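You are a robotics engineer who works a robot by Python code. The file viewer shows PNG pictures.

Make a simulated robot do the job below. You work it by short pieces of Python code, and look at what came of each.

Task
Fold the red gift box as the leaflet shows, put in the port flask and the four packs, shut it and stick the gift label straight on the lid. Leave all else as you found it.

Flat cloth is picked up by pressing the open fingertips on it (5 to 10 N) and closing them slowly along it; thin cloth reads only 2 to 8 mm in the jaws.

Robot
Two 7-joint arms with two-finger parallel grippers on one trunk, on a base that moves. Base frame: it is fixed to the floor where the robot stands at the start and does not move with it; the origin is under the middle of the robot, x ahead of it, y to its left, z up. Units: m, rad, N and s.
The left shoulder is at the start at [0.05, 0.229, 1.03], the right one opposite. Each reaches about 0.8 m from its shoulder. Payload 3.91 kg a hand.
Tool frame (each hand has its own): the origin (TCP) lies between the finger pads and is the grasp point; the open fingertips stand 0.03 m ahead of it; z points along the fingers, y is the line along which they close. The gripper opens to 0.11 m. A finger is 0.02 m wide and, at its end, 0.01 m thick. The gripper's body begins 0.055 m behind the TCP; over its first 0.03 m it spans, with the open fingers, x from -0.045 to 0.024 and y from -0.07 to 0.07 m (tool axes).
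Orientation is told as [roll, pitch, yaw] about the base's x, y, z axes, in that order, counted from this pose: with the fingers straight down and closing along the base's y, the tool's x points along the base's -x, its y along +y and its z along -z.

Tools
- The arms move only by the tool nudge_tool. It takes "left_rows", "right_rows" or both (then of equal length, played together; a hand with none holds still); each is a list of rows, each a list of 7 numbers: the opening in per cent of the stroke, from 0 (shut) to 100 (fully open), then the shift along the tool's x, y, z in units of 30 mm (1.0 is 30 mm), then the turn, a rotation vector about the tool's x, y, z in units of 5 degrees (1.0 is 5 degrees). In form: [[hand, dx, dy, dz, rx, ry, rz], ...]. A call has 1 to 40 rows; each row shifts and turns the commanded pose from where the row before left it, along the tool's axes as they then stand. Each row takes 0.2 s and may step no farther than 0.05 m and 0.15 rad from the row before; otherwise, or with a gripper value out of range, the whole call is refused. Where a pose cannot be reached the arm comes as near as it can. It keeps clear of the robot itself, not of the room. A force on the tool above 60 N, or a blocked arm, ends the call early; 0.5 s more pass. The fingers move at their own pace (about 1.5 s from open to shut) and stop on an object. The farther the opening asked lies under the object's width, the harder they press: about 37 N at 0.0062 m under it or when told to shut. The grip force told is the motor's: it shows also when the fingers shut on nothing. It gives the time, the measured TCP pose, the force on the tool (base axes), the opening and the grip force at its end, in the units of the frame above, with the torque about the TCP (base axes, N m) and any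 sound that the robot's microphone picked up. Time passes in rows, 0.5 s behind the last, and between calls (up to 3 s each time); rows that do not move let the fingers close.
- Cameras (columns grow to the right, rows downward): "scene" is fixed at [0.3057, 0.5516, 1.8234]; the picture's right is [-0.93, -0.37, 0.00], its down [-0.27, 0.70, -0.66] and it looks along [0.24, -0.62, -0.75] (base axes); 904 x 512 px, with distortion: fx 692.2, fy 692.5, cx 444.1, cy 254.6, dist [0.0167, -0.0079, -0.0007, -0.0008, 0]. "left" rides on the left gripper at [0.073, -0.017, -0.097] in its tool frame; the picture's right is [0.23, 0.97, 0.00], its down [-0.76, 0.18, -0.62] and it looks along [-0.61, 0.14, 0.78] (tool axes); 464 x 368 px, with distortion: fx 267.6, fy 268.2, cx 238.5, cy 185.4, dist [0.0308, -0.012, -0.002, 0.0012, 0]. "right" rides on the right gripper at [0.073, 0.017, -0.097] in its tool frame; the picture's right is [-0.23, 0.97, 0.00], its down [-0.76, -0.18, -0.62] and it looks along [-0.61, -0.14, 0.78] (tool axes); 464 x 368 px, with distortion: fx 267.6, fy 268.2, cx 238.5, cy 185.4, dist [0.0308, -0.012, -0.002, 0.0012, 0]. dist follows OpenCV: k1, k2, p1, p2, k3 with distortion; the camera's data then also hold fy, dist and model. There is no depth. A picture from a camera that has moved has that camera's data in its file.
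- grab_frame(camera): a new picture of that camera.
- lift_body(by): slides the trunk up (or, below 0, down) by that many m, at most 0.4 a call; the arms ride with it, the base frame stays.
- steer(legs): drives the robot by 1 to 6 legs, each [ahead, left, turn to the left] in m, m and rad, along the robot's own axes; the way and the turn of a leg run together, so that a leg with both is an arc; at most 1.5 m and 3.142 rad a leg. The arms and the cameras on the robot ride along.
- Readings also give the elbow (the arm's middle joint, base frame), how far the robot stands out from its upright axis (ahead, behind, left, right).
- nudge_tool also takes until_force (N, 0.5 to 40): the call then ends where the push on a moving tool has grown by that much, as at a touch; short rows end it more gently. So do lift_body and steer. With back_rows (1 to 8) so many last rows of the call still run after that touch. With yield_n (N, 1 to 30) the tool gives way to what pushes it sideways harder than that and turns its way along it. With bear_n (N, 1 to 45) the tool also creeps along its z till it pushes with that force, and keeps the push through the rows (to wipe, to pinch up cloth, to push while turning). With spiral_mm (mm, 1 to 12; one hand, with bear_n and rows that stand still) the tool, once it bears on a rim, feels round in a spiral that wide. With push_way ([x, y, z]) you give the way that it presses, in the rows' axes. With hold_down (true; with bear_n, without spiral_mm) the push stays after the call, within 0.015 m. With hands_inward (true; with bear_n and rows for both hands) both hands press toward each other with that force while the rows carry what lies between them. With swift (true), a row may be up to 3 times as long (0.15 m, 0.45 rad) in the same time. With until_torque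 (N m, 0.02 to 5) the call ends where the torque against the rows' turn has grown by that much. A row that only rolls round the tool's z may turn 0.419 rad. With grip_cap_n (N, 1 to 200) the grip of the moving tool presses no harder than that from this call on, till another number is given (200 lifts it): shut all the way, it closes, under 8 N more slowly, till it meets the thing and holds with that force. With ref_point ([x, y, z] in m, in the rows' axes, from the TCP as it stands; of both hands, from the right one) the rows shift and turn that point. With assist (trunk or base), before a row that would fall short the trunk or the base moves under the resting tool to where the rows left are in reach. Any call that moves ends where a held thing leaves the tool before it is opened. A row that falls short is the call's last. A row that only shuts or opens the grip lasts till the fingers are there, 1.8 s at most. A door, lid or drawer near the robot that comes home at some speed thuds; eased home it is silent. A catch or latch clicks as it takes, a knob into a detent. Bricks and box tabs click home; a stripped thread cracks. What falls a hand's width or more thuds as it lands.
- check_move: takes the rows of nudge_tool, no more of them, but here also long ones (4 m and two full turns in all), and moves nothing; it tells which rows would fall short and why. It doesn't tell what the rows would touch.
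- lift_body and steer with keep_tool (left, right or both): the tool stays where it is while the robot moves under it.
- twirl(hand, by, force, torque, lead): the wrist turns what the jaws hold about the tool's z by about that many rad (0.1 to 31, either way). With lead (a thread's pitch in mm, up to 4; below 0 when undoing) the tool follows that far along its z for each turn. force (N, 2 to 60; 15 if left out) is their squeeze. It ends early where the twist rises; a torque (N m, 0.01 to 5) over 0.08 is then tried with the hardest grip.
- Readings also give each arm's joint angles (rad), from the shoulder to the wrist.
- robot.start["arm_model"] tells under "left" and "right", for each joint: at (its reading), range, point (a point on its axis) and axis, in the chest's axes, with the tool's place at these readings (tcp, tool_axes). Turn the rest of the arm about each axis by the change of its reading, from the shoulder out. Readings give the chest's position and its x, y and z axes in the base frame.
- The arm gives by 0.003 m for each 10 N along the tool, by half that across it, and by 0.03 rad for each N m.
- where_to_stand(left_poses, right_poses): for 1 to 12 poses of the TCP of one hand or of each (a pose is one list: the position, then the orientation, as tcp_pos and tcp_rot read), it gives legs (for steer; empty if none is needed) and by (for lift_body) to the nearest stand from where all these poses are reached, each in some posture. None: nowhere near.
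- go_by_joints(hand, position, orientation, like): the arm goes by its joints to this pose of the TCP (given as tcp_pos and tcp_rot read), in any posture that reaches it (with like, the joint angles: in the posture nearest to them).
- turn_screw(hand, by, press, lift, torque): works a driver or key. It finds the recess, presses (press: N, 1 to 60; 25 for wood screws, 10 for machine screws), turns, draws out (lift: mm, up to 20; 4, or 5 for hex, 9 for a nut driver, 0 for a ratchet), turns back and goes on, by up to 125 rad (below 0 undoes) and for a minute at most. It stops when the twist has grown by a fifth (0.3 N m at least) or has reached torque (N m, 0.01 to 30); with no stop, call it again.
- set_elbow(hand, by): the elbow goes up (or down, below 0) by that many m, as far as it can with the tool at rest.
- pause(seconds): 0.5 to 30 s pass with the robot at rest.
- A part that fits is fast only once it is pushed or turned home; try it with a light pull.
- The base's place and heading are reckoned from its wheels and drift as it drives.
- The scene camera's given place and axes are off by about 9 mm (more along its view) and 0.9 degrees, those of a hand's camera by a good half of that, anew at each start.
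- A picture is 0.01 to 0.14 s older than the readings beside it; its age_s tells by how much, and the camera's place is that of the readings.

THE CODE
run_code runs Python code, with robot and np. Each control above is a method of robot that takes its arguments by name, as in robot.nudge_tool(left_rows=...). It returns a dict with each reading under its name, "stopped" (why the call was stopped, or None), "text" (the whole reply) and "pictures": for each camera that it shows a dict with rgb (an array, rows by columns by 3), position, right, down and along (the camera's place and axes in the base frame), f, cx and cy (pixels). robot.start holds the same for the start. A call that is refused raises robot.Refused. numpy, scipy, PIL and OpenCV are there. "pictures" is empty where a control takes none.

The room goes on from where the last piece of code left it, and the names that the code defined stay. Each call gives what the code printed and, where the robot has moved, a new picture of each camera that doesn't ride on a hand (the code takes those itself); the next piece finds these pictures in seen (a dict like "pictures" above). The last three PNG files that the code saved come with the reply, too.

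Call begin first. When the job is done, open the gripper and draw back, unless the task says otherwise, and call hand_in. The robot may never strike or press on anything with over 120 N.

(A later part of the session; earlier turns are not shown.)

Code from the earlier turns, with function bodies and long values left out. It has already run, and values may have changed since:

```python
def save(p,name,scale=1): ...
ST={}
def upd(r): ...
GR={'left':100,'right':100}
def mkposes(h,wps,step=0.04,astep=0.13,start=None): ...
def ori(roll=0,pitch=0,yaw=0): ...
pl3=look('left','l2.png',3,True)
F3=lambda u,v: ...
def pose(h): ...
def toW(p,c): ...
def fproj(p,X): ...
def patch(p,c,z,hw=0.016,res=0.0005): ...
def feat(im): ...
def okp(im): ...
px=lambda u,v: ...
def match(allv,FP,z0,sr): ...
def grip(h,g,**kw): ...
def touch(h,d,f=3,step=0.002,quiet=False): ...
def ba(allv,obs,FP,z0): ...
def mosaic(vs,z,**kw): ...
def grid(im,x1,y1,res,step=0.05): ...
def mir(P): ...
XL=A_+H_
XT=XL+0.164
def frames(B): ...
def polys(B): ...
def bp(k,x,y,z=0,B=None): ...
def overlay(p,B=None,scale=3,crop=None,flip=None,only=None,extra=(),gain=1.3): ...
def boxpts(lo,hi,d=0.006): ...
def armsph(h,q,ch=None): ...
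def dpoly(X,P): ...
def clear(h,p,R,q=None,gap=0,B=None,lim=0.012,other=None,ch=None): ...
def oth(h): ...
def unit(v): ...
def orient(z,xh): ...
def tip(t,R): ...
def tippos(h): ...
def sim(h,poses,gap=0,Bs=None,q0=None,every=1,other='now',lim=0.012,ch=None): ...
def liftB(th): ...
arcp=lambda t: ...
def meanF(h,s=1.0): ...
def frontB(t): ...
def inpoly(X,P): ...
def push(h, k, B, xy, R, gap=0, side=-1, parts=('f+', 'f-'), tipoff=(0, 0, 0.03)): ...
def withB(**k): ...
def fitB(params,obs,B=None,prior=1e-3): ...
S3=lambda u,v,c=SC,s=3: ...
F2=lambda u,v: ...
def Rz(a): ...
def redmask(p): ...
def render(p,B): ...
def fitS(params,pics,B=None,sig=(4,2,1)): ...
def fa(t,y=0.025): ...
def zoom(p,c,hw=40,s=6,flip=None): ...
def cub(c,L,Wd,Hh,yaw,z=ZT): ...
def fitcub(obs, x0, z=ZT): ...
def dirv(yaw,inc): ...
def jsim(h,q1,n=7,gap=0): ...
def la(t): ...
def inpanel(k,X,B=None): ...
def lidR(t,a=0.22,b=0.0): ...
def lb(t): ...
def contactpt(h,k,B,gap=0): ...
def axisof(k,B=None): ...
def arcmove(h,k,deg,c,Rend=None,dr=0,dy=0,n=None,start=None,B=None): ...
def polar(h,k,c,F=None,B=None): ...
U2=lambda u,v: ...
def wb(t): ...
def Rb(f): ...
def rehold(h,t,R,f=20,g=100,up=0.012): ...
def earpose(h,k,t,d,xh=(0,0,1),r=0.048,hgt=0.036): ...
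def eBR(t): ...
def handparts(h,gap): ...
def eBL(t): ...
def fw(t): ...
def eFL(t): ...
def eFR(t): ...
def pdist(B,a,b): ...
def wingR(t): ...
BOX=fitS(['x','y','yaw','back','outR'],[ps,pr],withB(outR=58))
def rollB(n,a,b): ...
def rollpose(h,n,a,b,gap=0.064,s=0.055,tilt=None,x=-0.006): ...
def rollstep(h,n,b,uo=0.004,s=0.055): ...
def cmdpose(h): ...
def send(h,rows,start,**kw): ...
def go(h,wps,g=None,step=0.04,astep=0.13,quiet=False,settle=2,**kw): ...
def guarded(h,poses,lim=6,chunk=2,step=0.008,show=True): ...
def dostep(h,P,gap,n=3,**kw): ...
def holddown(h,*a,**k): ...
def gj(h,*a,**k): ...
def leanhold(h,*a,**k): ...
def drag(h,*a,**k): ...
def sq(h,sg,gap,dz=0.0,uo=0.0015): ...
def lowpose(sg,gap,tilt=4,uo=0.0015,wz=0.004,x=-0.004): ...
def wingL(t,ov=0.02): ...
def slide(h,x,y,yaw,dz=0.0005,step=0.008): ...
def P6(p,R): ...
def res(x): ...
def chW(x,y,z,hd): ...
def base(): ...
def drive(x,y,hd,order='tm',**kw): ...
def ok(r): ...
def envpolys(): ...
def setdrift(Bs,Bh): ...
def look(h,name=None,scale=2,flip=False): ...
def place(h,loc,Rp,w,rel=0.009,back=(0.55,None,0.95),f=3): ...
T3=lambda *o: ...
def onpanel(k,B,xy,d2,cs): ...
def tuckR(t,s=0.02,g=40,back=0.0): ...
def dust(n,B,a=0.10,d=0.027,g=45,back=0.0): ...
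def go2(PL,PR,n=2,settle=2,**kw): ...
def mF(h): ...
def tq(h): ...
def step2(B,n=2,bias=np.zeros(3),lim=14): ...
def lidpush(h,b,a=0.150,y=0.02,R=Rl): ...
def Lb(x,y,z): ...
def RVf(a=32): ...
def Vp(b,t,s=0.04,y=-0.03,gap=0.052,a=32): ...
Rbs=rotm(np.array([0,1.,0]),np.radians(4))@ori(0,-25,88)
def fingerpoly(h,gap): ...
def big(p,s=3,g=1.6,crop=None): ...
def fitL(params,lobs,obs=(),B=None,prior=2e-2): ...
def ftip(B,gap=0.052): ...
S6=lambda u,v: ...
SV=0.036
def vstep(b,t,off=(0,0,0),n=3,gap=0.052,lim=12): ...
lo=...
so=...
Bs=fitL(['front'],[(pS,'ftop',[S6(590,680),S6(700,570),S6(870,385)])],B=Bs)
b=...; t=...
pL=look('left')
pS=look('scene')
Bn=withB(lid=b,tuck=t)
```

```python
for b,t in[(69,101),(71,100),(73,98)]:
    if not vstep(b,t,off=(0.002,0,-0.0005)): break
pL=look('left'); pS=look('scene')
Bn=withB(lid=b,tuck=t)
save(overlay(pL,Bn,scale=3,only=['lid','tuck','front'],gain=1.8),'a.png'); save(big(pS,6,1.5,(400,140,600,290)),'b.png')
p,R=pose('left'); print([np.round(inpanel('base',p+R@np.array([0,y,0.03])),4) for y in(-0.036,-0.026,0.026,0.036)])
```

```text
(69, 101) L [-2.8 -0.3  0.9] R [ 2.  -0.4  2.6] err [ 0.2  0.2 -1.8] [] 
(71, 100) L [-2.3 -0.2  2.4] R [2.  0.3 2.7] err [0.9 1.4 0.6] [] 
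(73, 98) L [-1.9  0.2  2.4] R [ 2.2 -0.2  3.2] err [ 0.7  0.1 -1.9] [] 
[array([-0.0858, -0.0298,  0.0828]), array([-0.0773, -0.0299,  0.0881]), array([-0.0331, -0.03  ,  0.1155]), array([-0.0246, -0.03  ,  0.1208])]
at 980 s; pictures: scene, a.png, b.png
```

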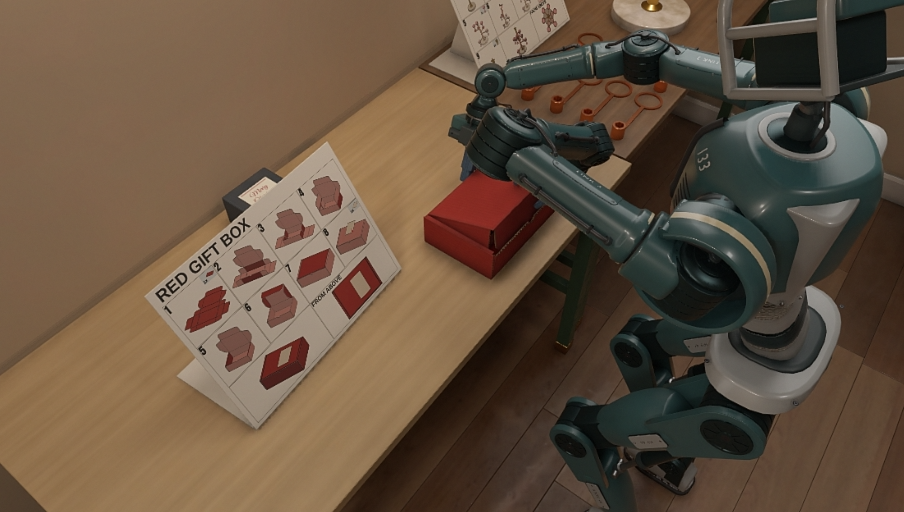

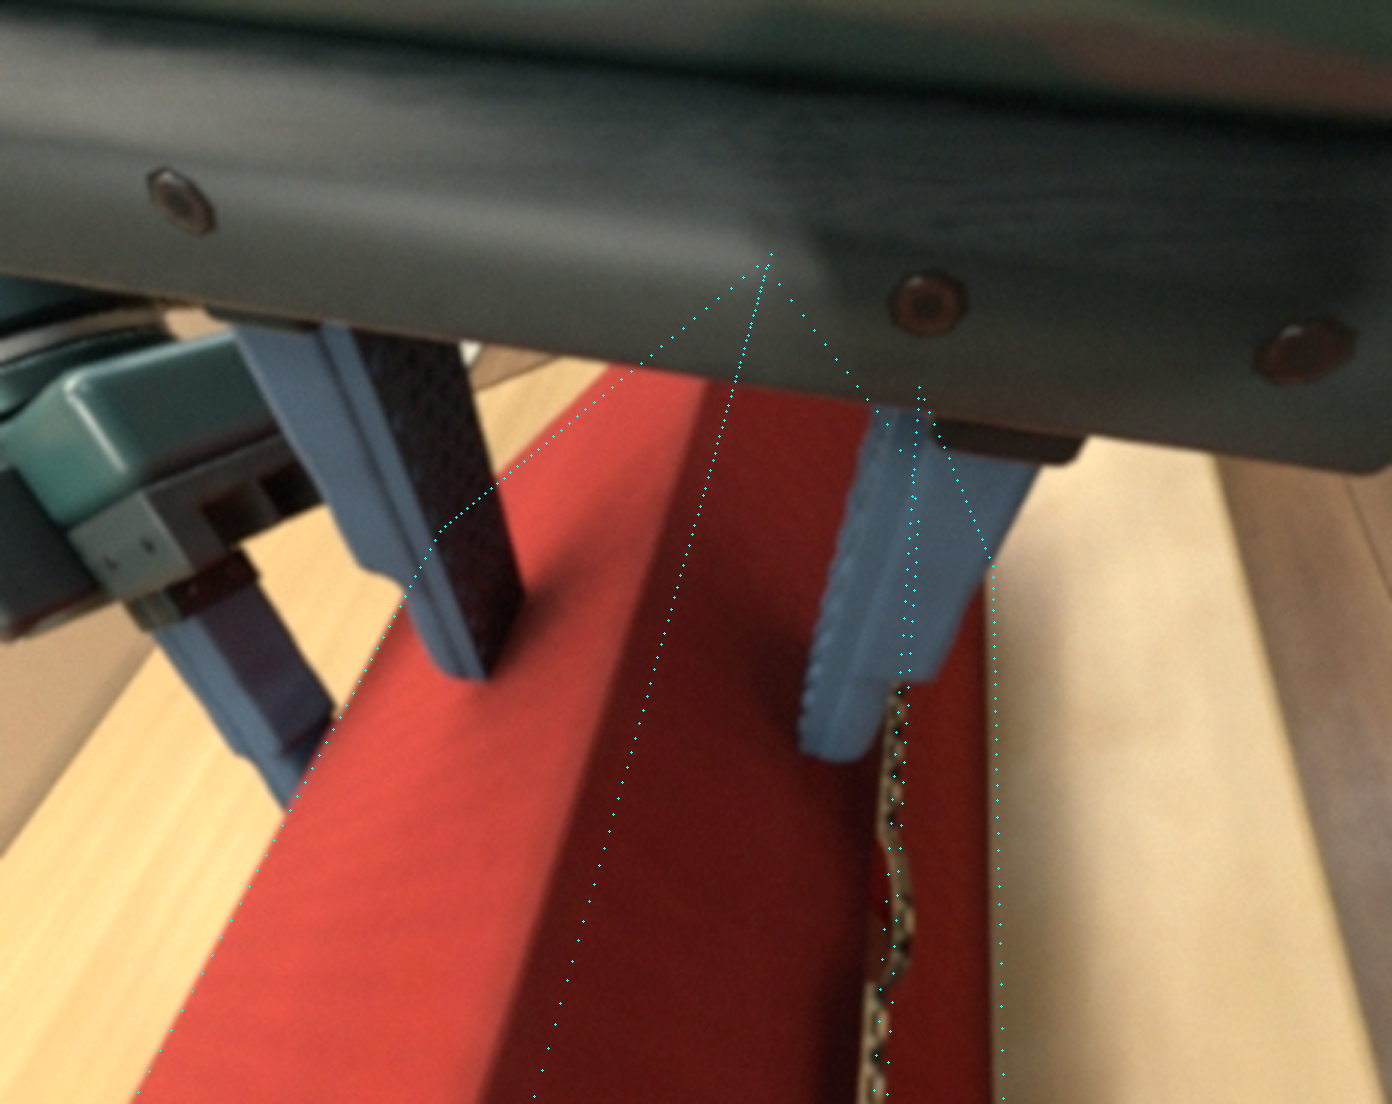

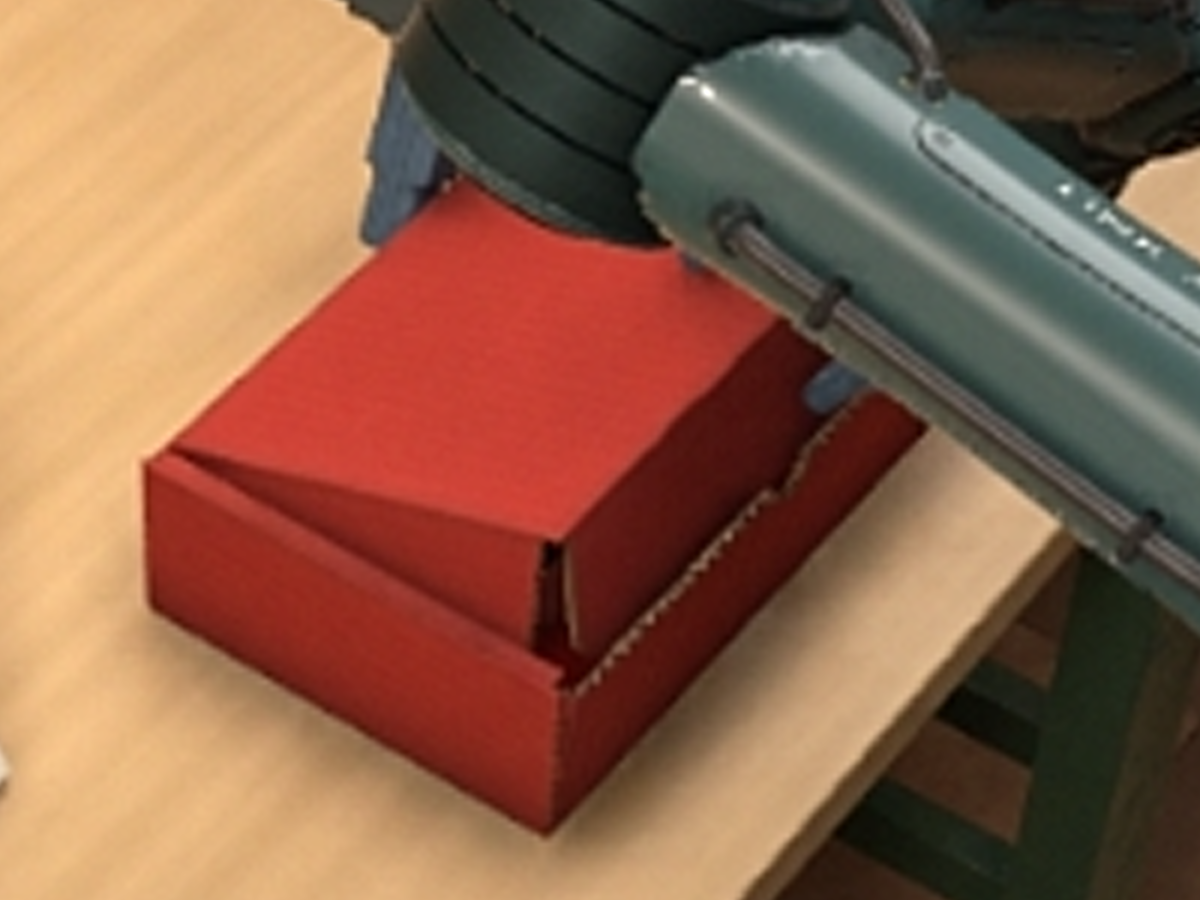

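```python
st=cmdpose('left'); rows=[]
for i in range(1,10): rows.append([(0.052+0.004*i)/0.11*100,0,-0.002/0.03,0,0,0,0])
GR['left']=rows[-1][0]; rows+=[[GR['left'],0,0,0,0,0,0]]*3
r=ok(send('left',rows,st)); print(mF('left'),mF('right'),ST['left_finger_gap'])
p,R=pose('left'); print([np.round(inpanel('base',p+R@np.array([0,y,0.03])),4) for y in(-0.054,-0.044,0.044,0.054)])
pL=look('left'); pS=look('scene')
save(overlay(pL,withB(lid=71.5,tuck=93),scale=2,only=['lid','tuck','front'],gain=1.8),'a.png'); save(big(pS,6,1.5,(400,140,600,290)),'b.png')
```

```text
[-0.0655 -0.1418  0.16  ] [ 1.5171 -0.0594  3.24  ] 0.0882
[array([-0.114 , -0.0294,  0.0655]), array([-0.1055, -0.0294,  0.0708]), array([-0.0309, -0.0293,  0.1175]), array([-0.0224, -0.0293,  0.1228])]
at 983 s; pictures: scene, a.png, b.png
```

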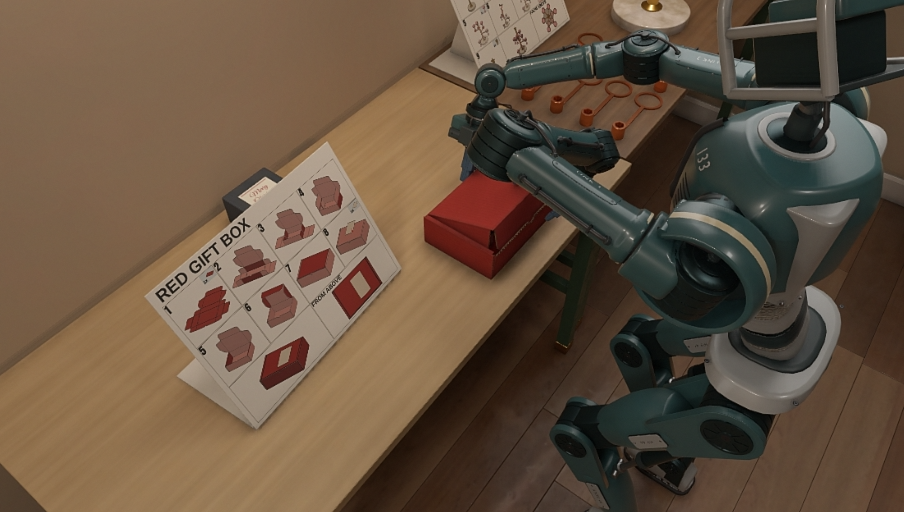

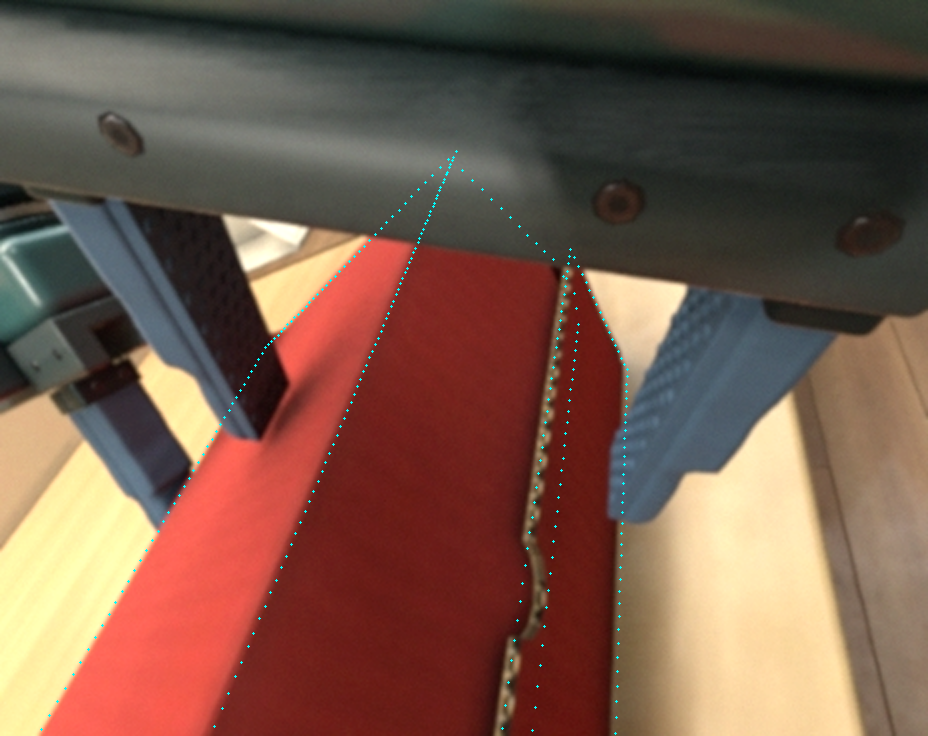

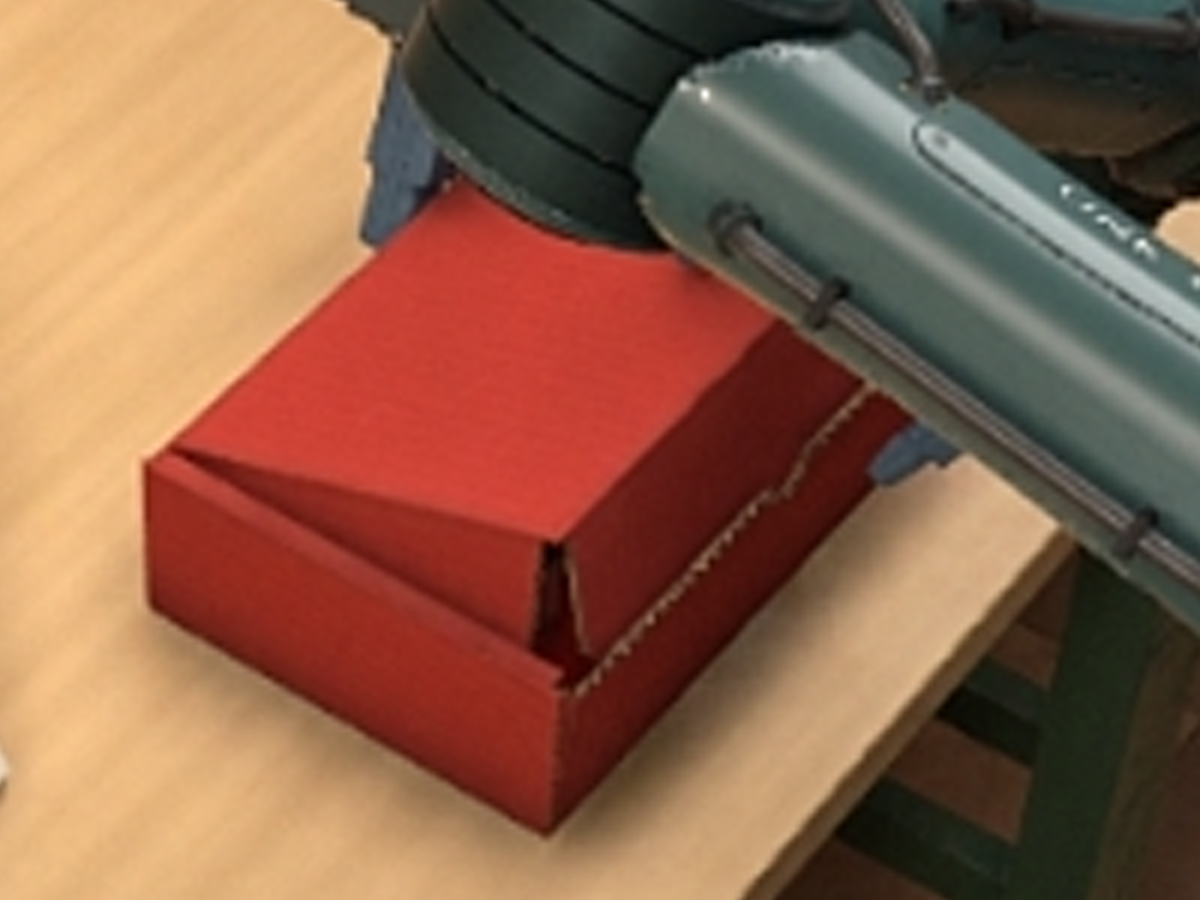

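```python
p,R=pose('right')
ok(go('right',[(p+[0.004,0,0.002],None),(p+[0.015,0,0.01],None),(p+[0.015,0,0.07],None)],step=0.008,quiet=True))
wr=[tip(Lb(0.11,-0.19,0.14),Rbs),((0.63,-0.53,0.92),ori(0,-55,88))]
sim('right',mkposes('right',wr),0,[withB(lid=71.5,tuck=93)]*30,every=4)
ok(go('right',wr,quiet=True)); grip('right',100)
BOX.update(lid=71.5,tuck=93)
Rv=cmdpose('left')[1]
def upP(b,r=0.1225,y=-0.029):
    e=np.radians(90-b); X=Lb(0.0845-r*np.cos(e),y,0.074+r*np.sin(e))
    return (X-Rv@np.array([0,0.044,0.03]),Rv)
print((pose('left')[0]-upP(70)[0])*1000)
def lstep(b,n=3):
    P=upP(b); r=go2(P,None,n=n,settle=3); p,R=pose('left')
    print(b,'L',np.round(mF('left'),1),'tip',np.round(inpanel('base',p+R@np.array([0,0.044,0.03])),4),[l for l in r['text'].split('\n') if 'heard' in l or 'reach' in l],r['stopped'] or '')
    return np.linalg.norm(mF('left'))<8 and not r['stopped']
for b in(73,76,79,82,85):
    if not lstep(b): break
pR=look('right'); pS=look('scene')
save(overlay(pR,withB(lid=b,tuck=90),scale=3,only=['lid','front','outR'],gain=1.4),'a.png'); save(big(pS,6,1.5,(400,140,600,290)),'b.png')
```

```text
0 [ 0.768 -0.339  0.914]  j2 0.67 {}
4 [ 0.766 -0.469  0.928]  j6 0.55 {}
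8 [ 0.657 -0.518  0.922]  j5 0.70 {}
9 [ 0.63 -0.53  0.92]  j5 0.59 {}
[-0.0871 -0.2581  1.5775]
73 L [ 0.6 -0.4  3. ] tip [-0.0321 -0.0282  0.1105] [] 
76 L [0.6 0.1 2.3] tip [-0.0352 -0.0278  0.1044] [] 
79 L [-0.3 -1.7  2.7] tip [-0.0367 -0.0282  0.0989] [] 
82 L [-0.3 -0.2  2.7] tip [-0.038  -0.0267  0.0908] [] 
85 L [-0.7  1.   1.7] tip [-0.0372 -0.029   0.0847] []
at 996 s; pictures: scene, a.png, b.png
```

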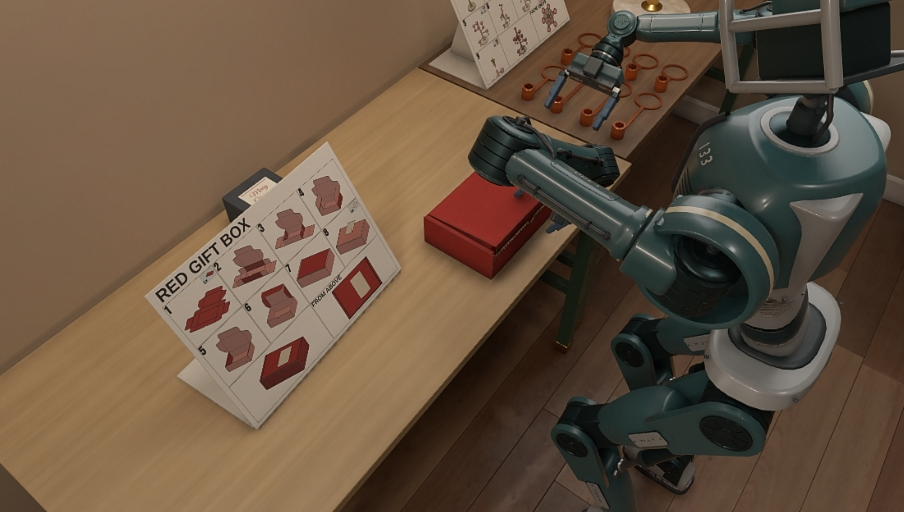

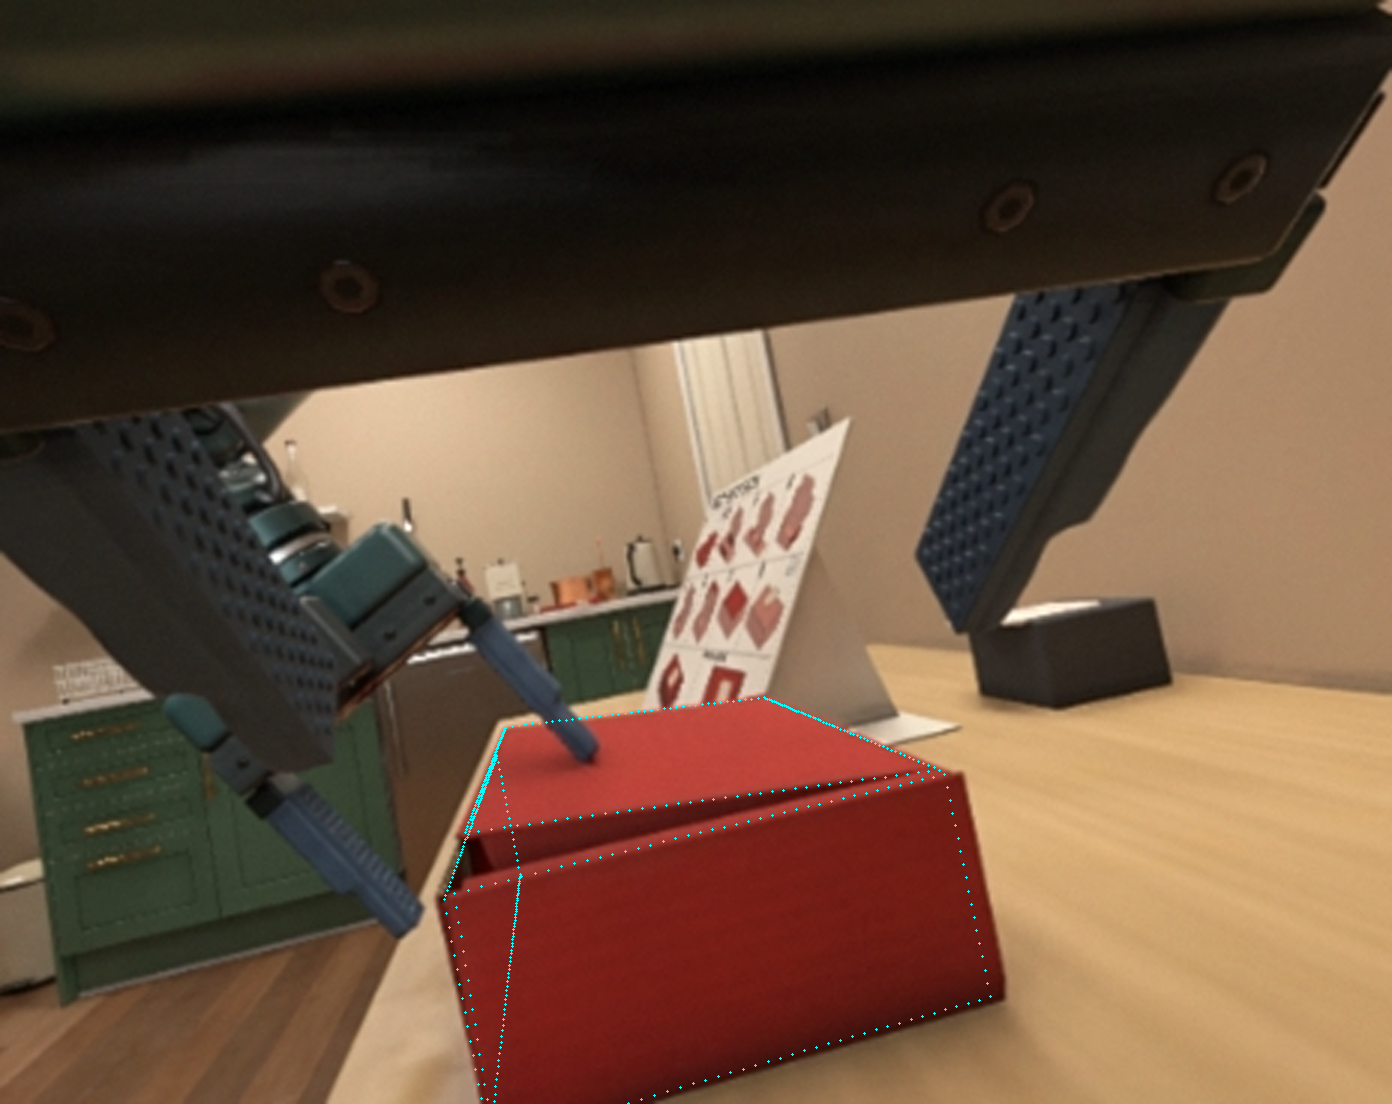

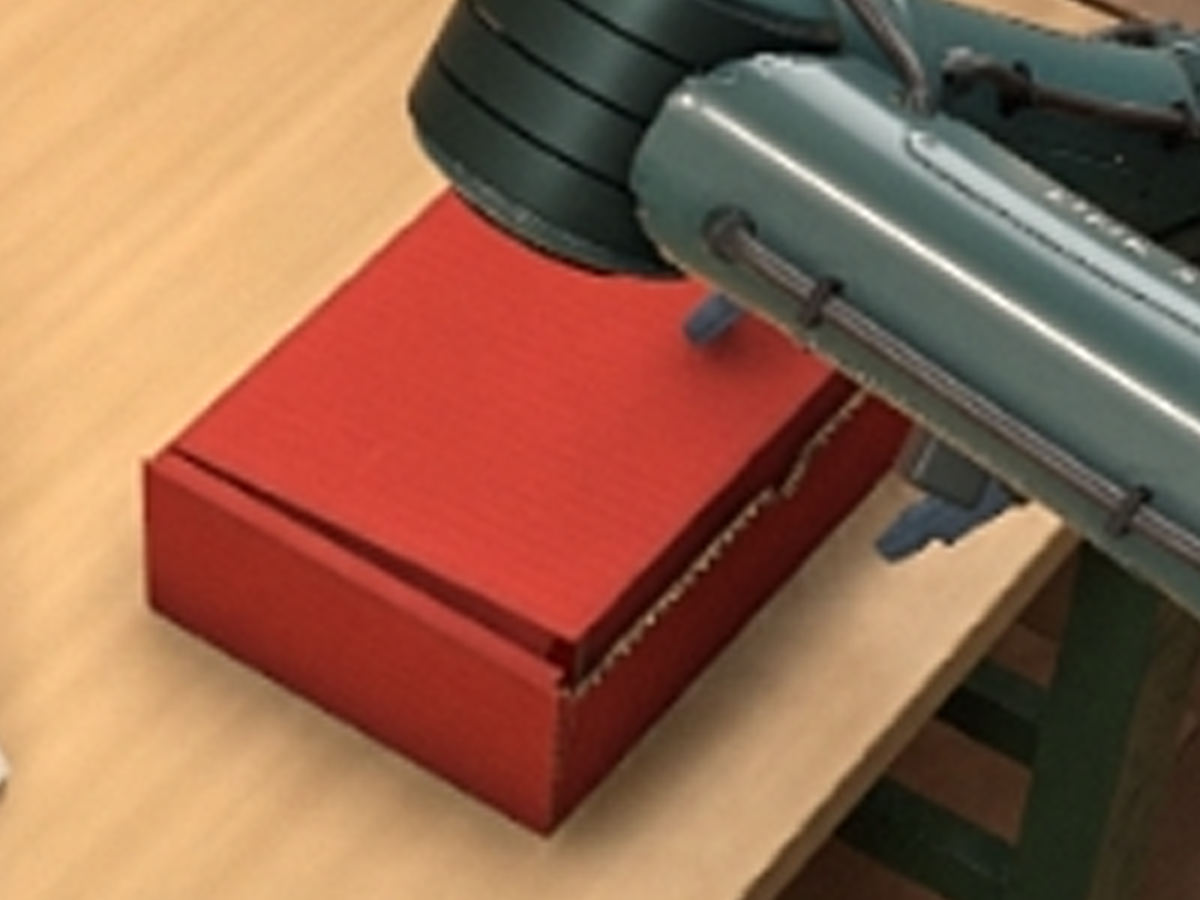

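```python
for b in(87,88.5,90):
    if not lstep(b) or np.linalg.norm(mF('left'))>5.5: break
pR=look('right'); pS=look('scene')
save(big(pR,5,1.4,(120,200,360,367)),'a.png'); save(big(pS,6,1.5,(400,140,600,290)),'b.png')
```

```text
87 L [-0.1  0.2  2.2] tip [-0.0391 -0.0282  0.0824] [] 
88.5 L [-0.5 -1.2  2. ] tip [-0.0379 -0.0277  0.0789] [] 
90 L [-1.1  1.1  2. ] tip [-0.0388 -0.0271  0.0744] []
at 1000 s; pictures: scene, a.png, b.png
```

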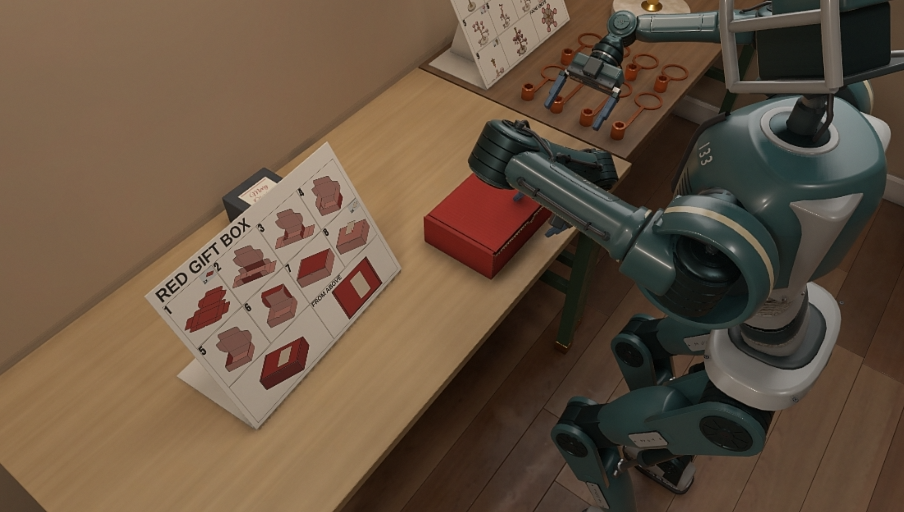

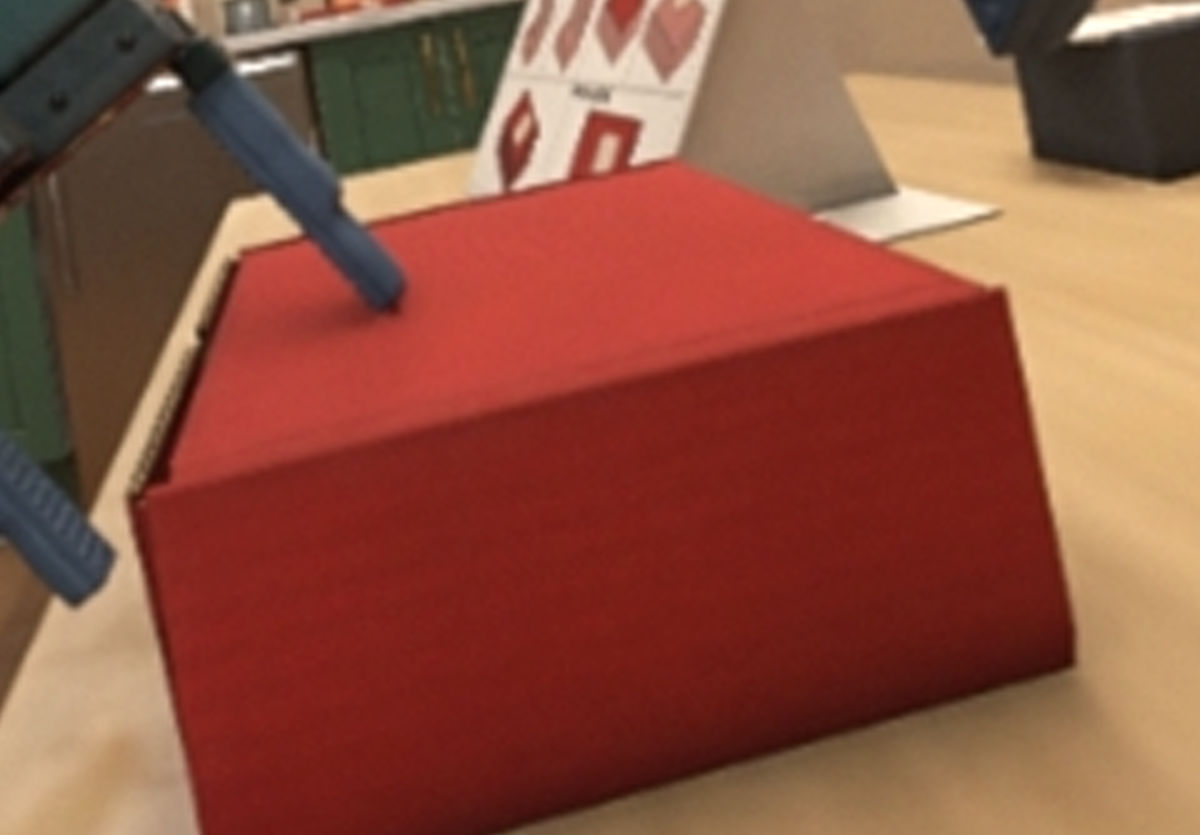

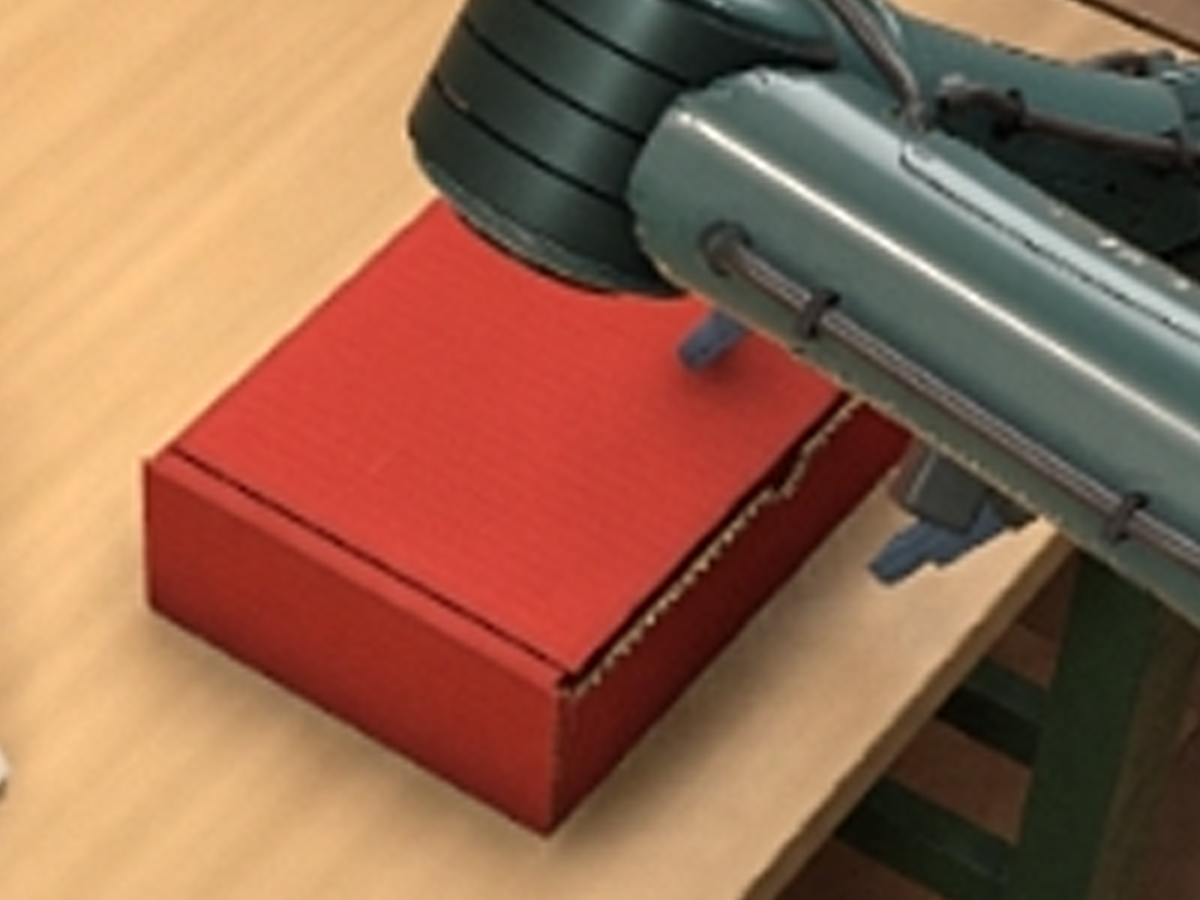

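```python
for b in(90.8,91.6,92.4):
    if not lstep(b) or np.linalg.norm(mF('left'))>4.5: break
pR=look('right'); pS=look('scene')
save(big(pR,5,1.4,(120,200,360,367)),'a.png'); save(big(pS,6,1.5,(400,140,600,290)),'b.png')
```

```text
90.8 L [0.7 0.9 1.8] tip [-0.0393 -0.0287  0.0712] [] 
91.6 L [0.5 0.8 2.2] tip [-0.0392 -0.0291  0.0709] [] 
92.4 L [-1.5 -0.1  4.7] tip [-0.0382 -0.0291  0.0723] []
at 1004 s; pictures: scene, a.png, b.png
```

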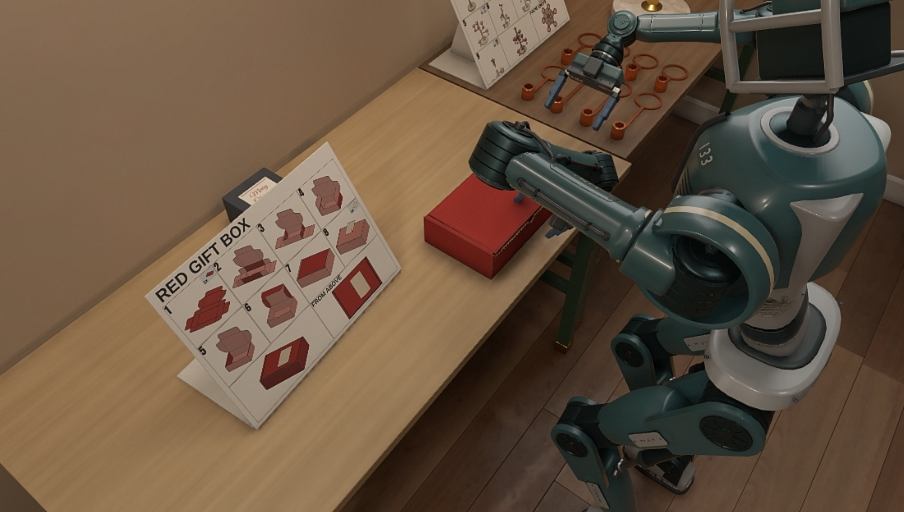

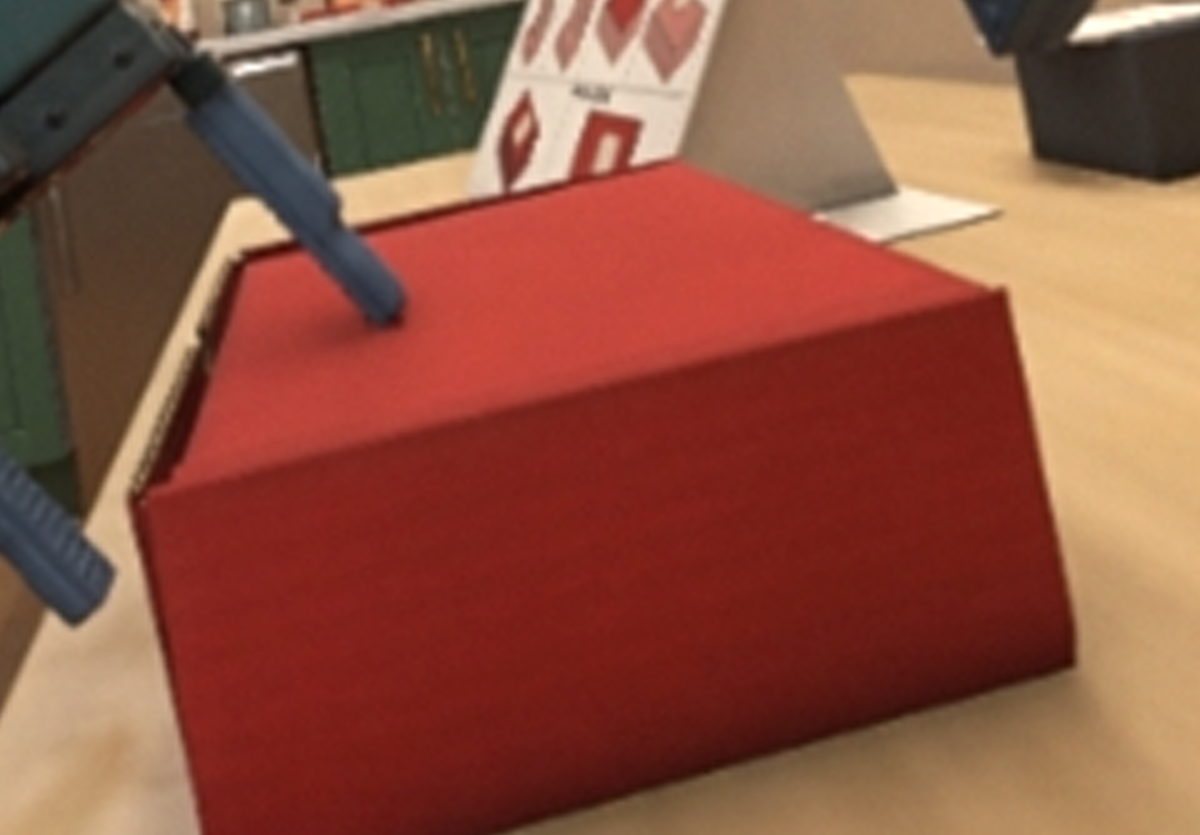

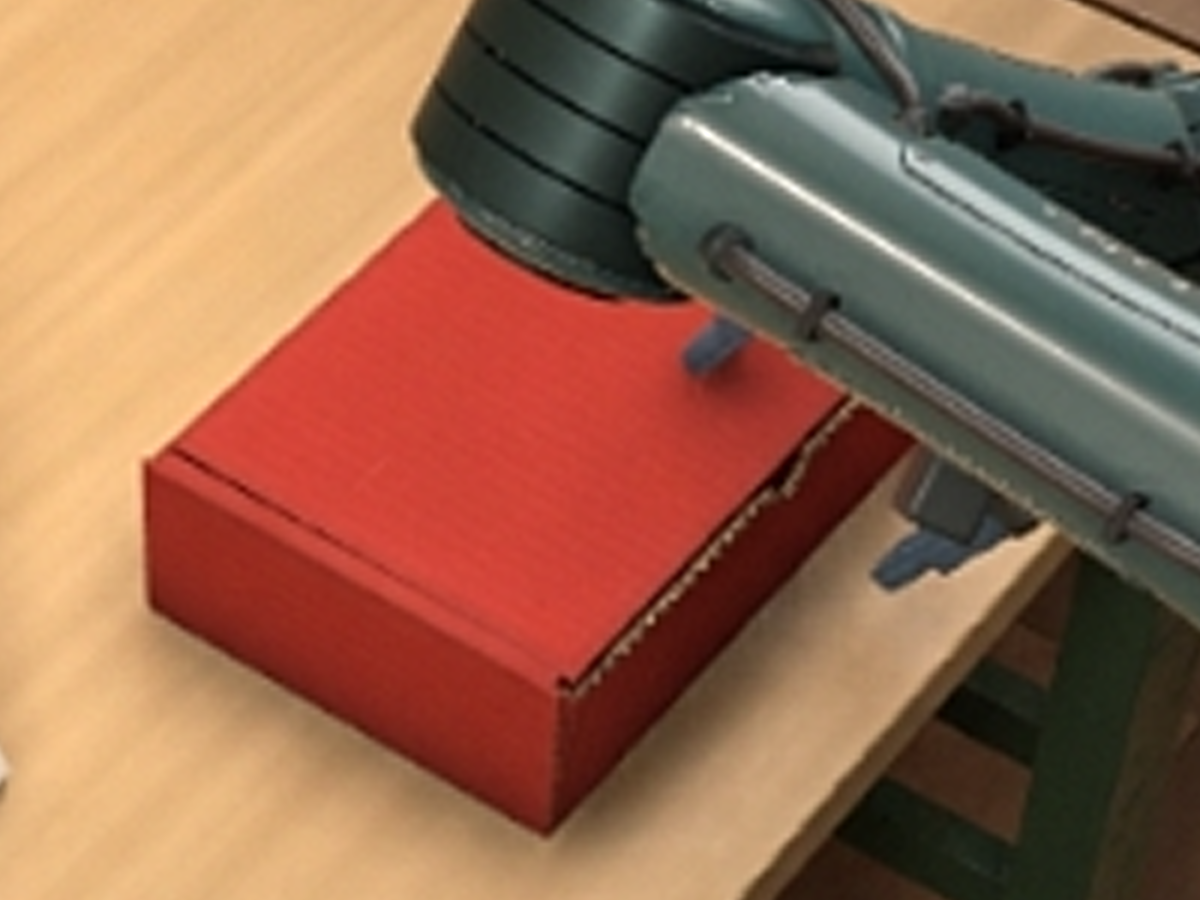

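```python
p,R=pose('left')
ok(go('left',[(p+[0,0,0.012],None)],step=0.004,quiet=True))
ok(go('left',[(p+[-0.01,0,0.06],None),(p+[-0.01,0.02,0.12],None)],step=0.02,quiet=True))
BOX.update(lid=90.5,tuck=87,front=88.4)
upd(robot.pause(seconds=3))
pR=look('right'); pS=look('scene')
save(big(pR,5,1.4,(120,200,360,367)),'a.png'); save(big(pS,6,1.5,(400,140,600,290)),'b.png'); save(big(toW(pl3,'left') if 'cam' not in pl3 else pl3,3,1.2),'c.png')
print(pl3.keys())
```

```text
dict_keys(['position', 'right', 'down', 'along', 'f', 'cx', 'cy', 'fy', 'dist', 'model', 'age_s', 'rgb'])
at 1010 s; pictures: scene, a.png, b.png, c.png
```

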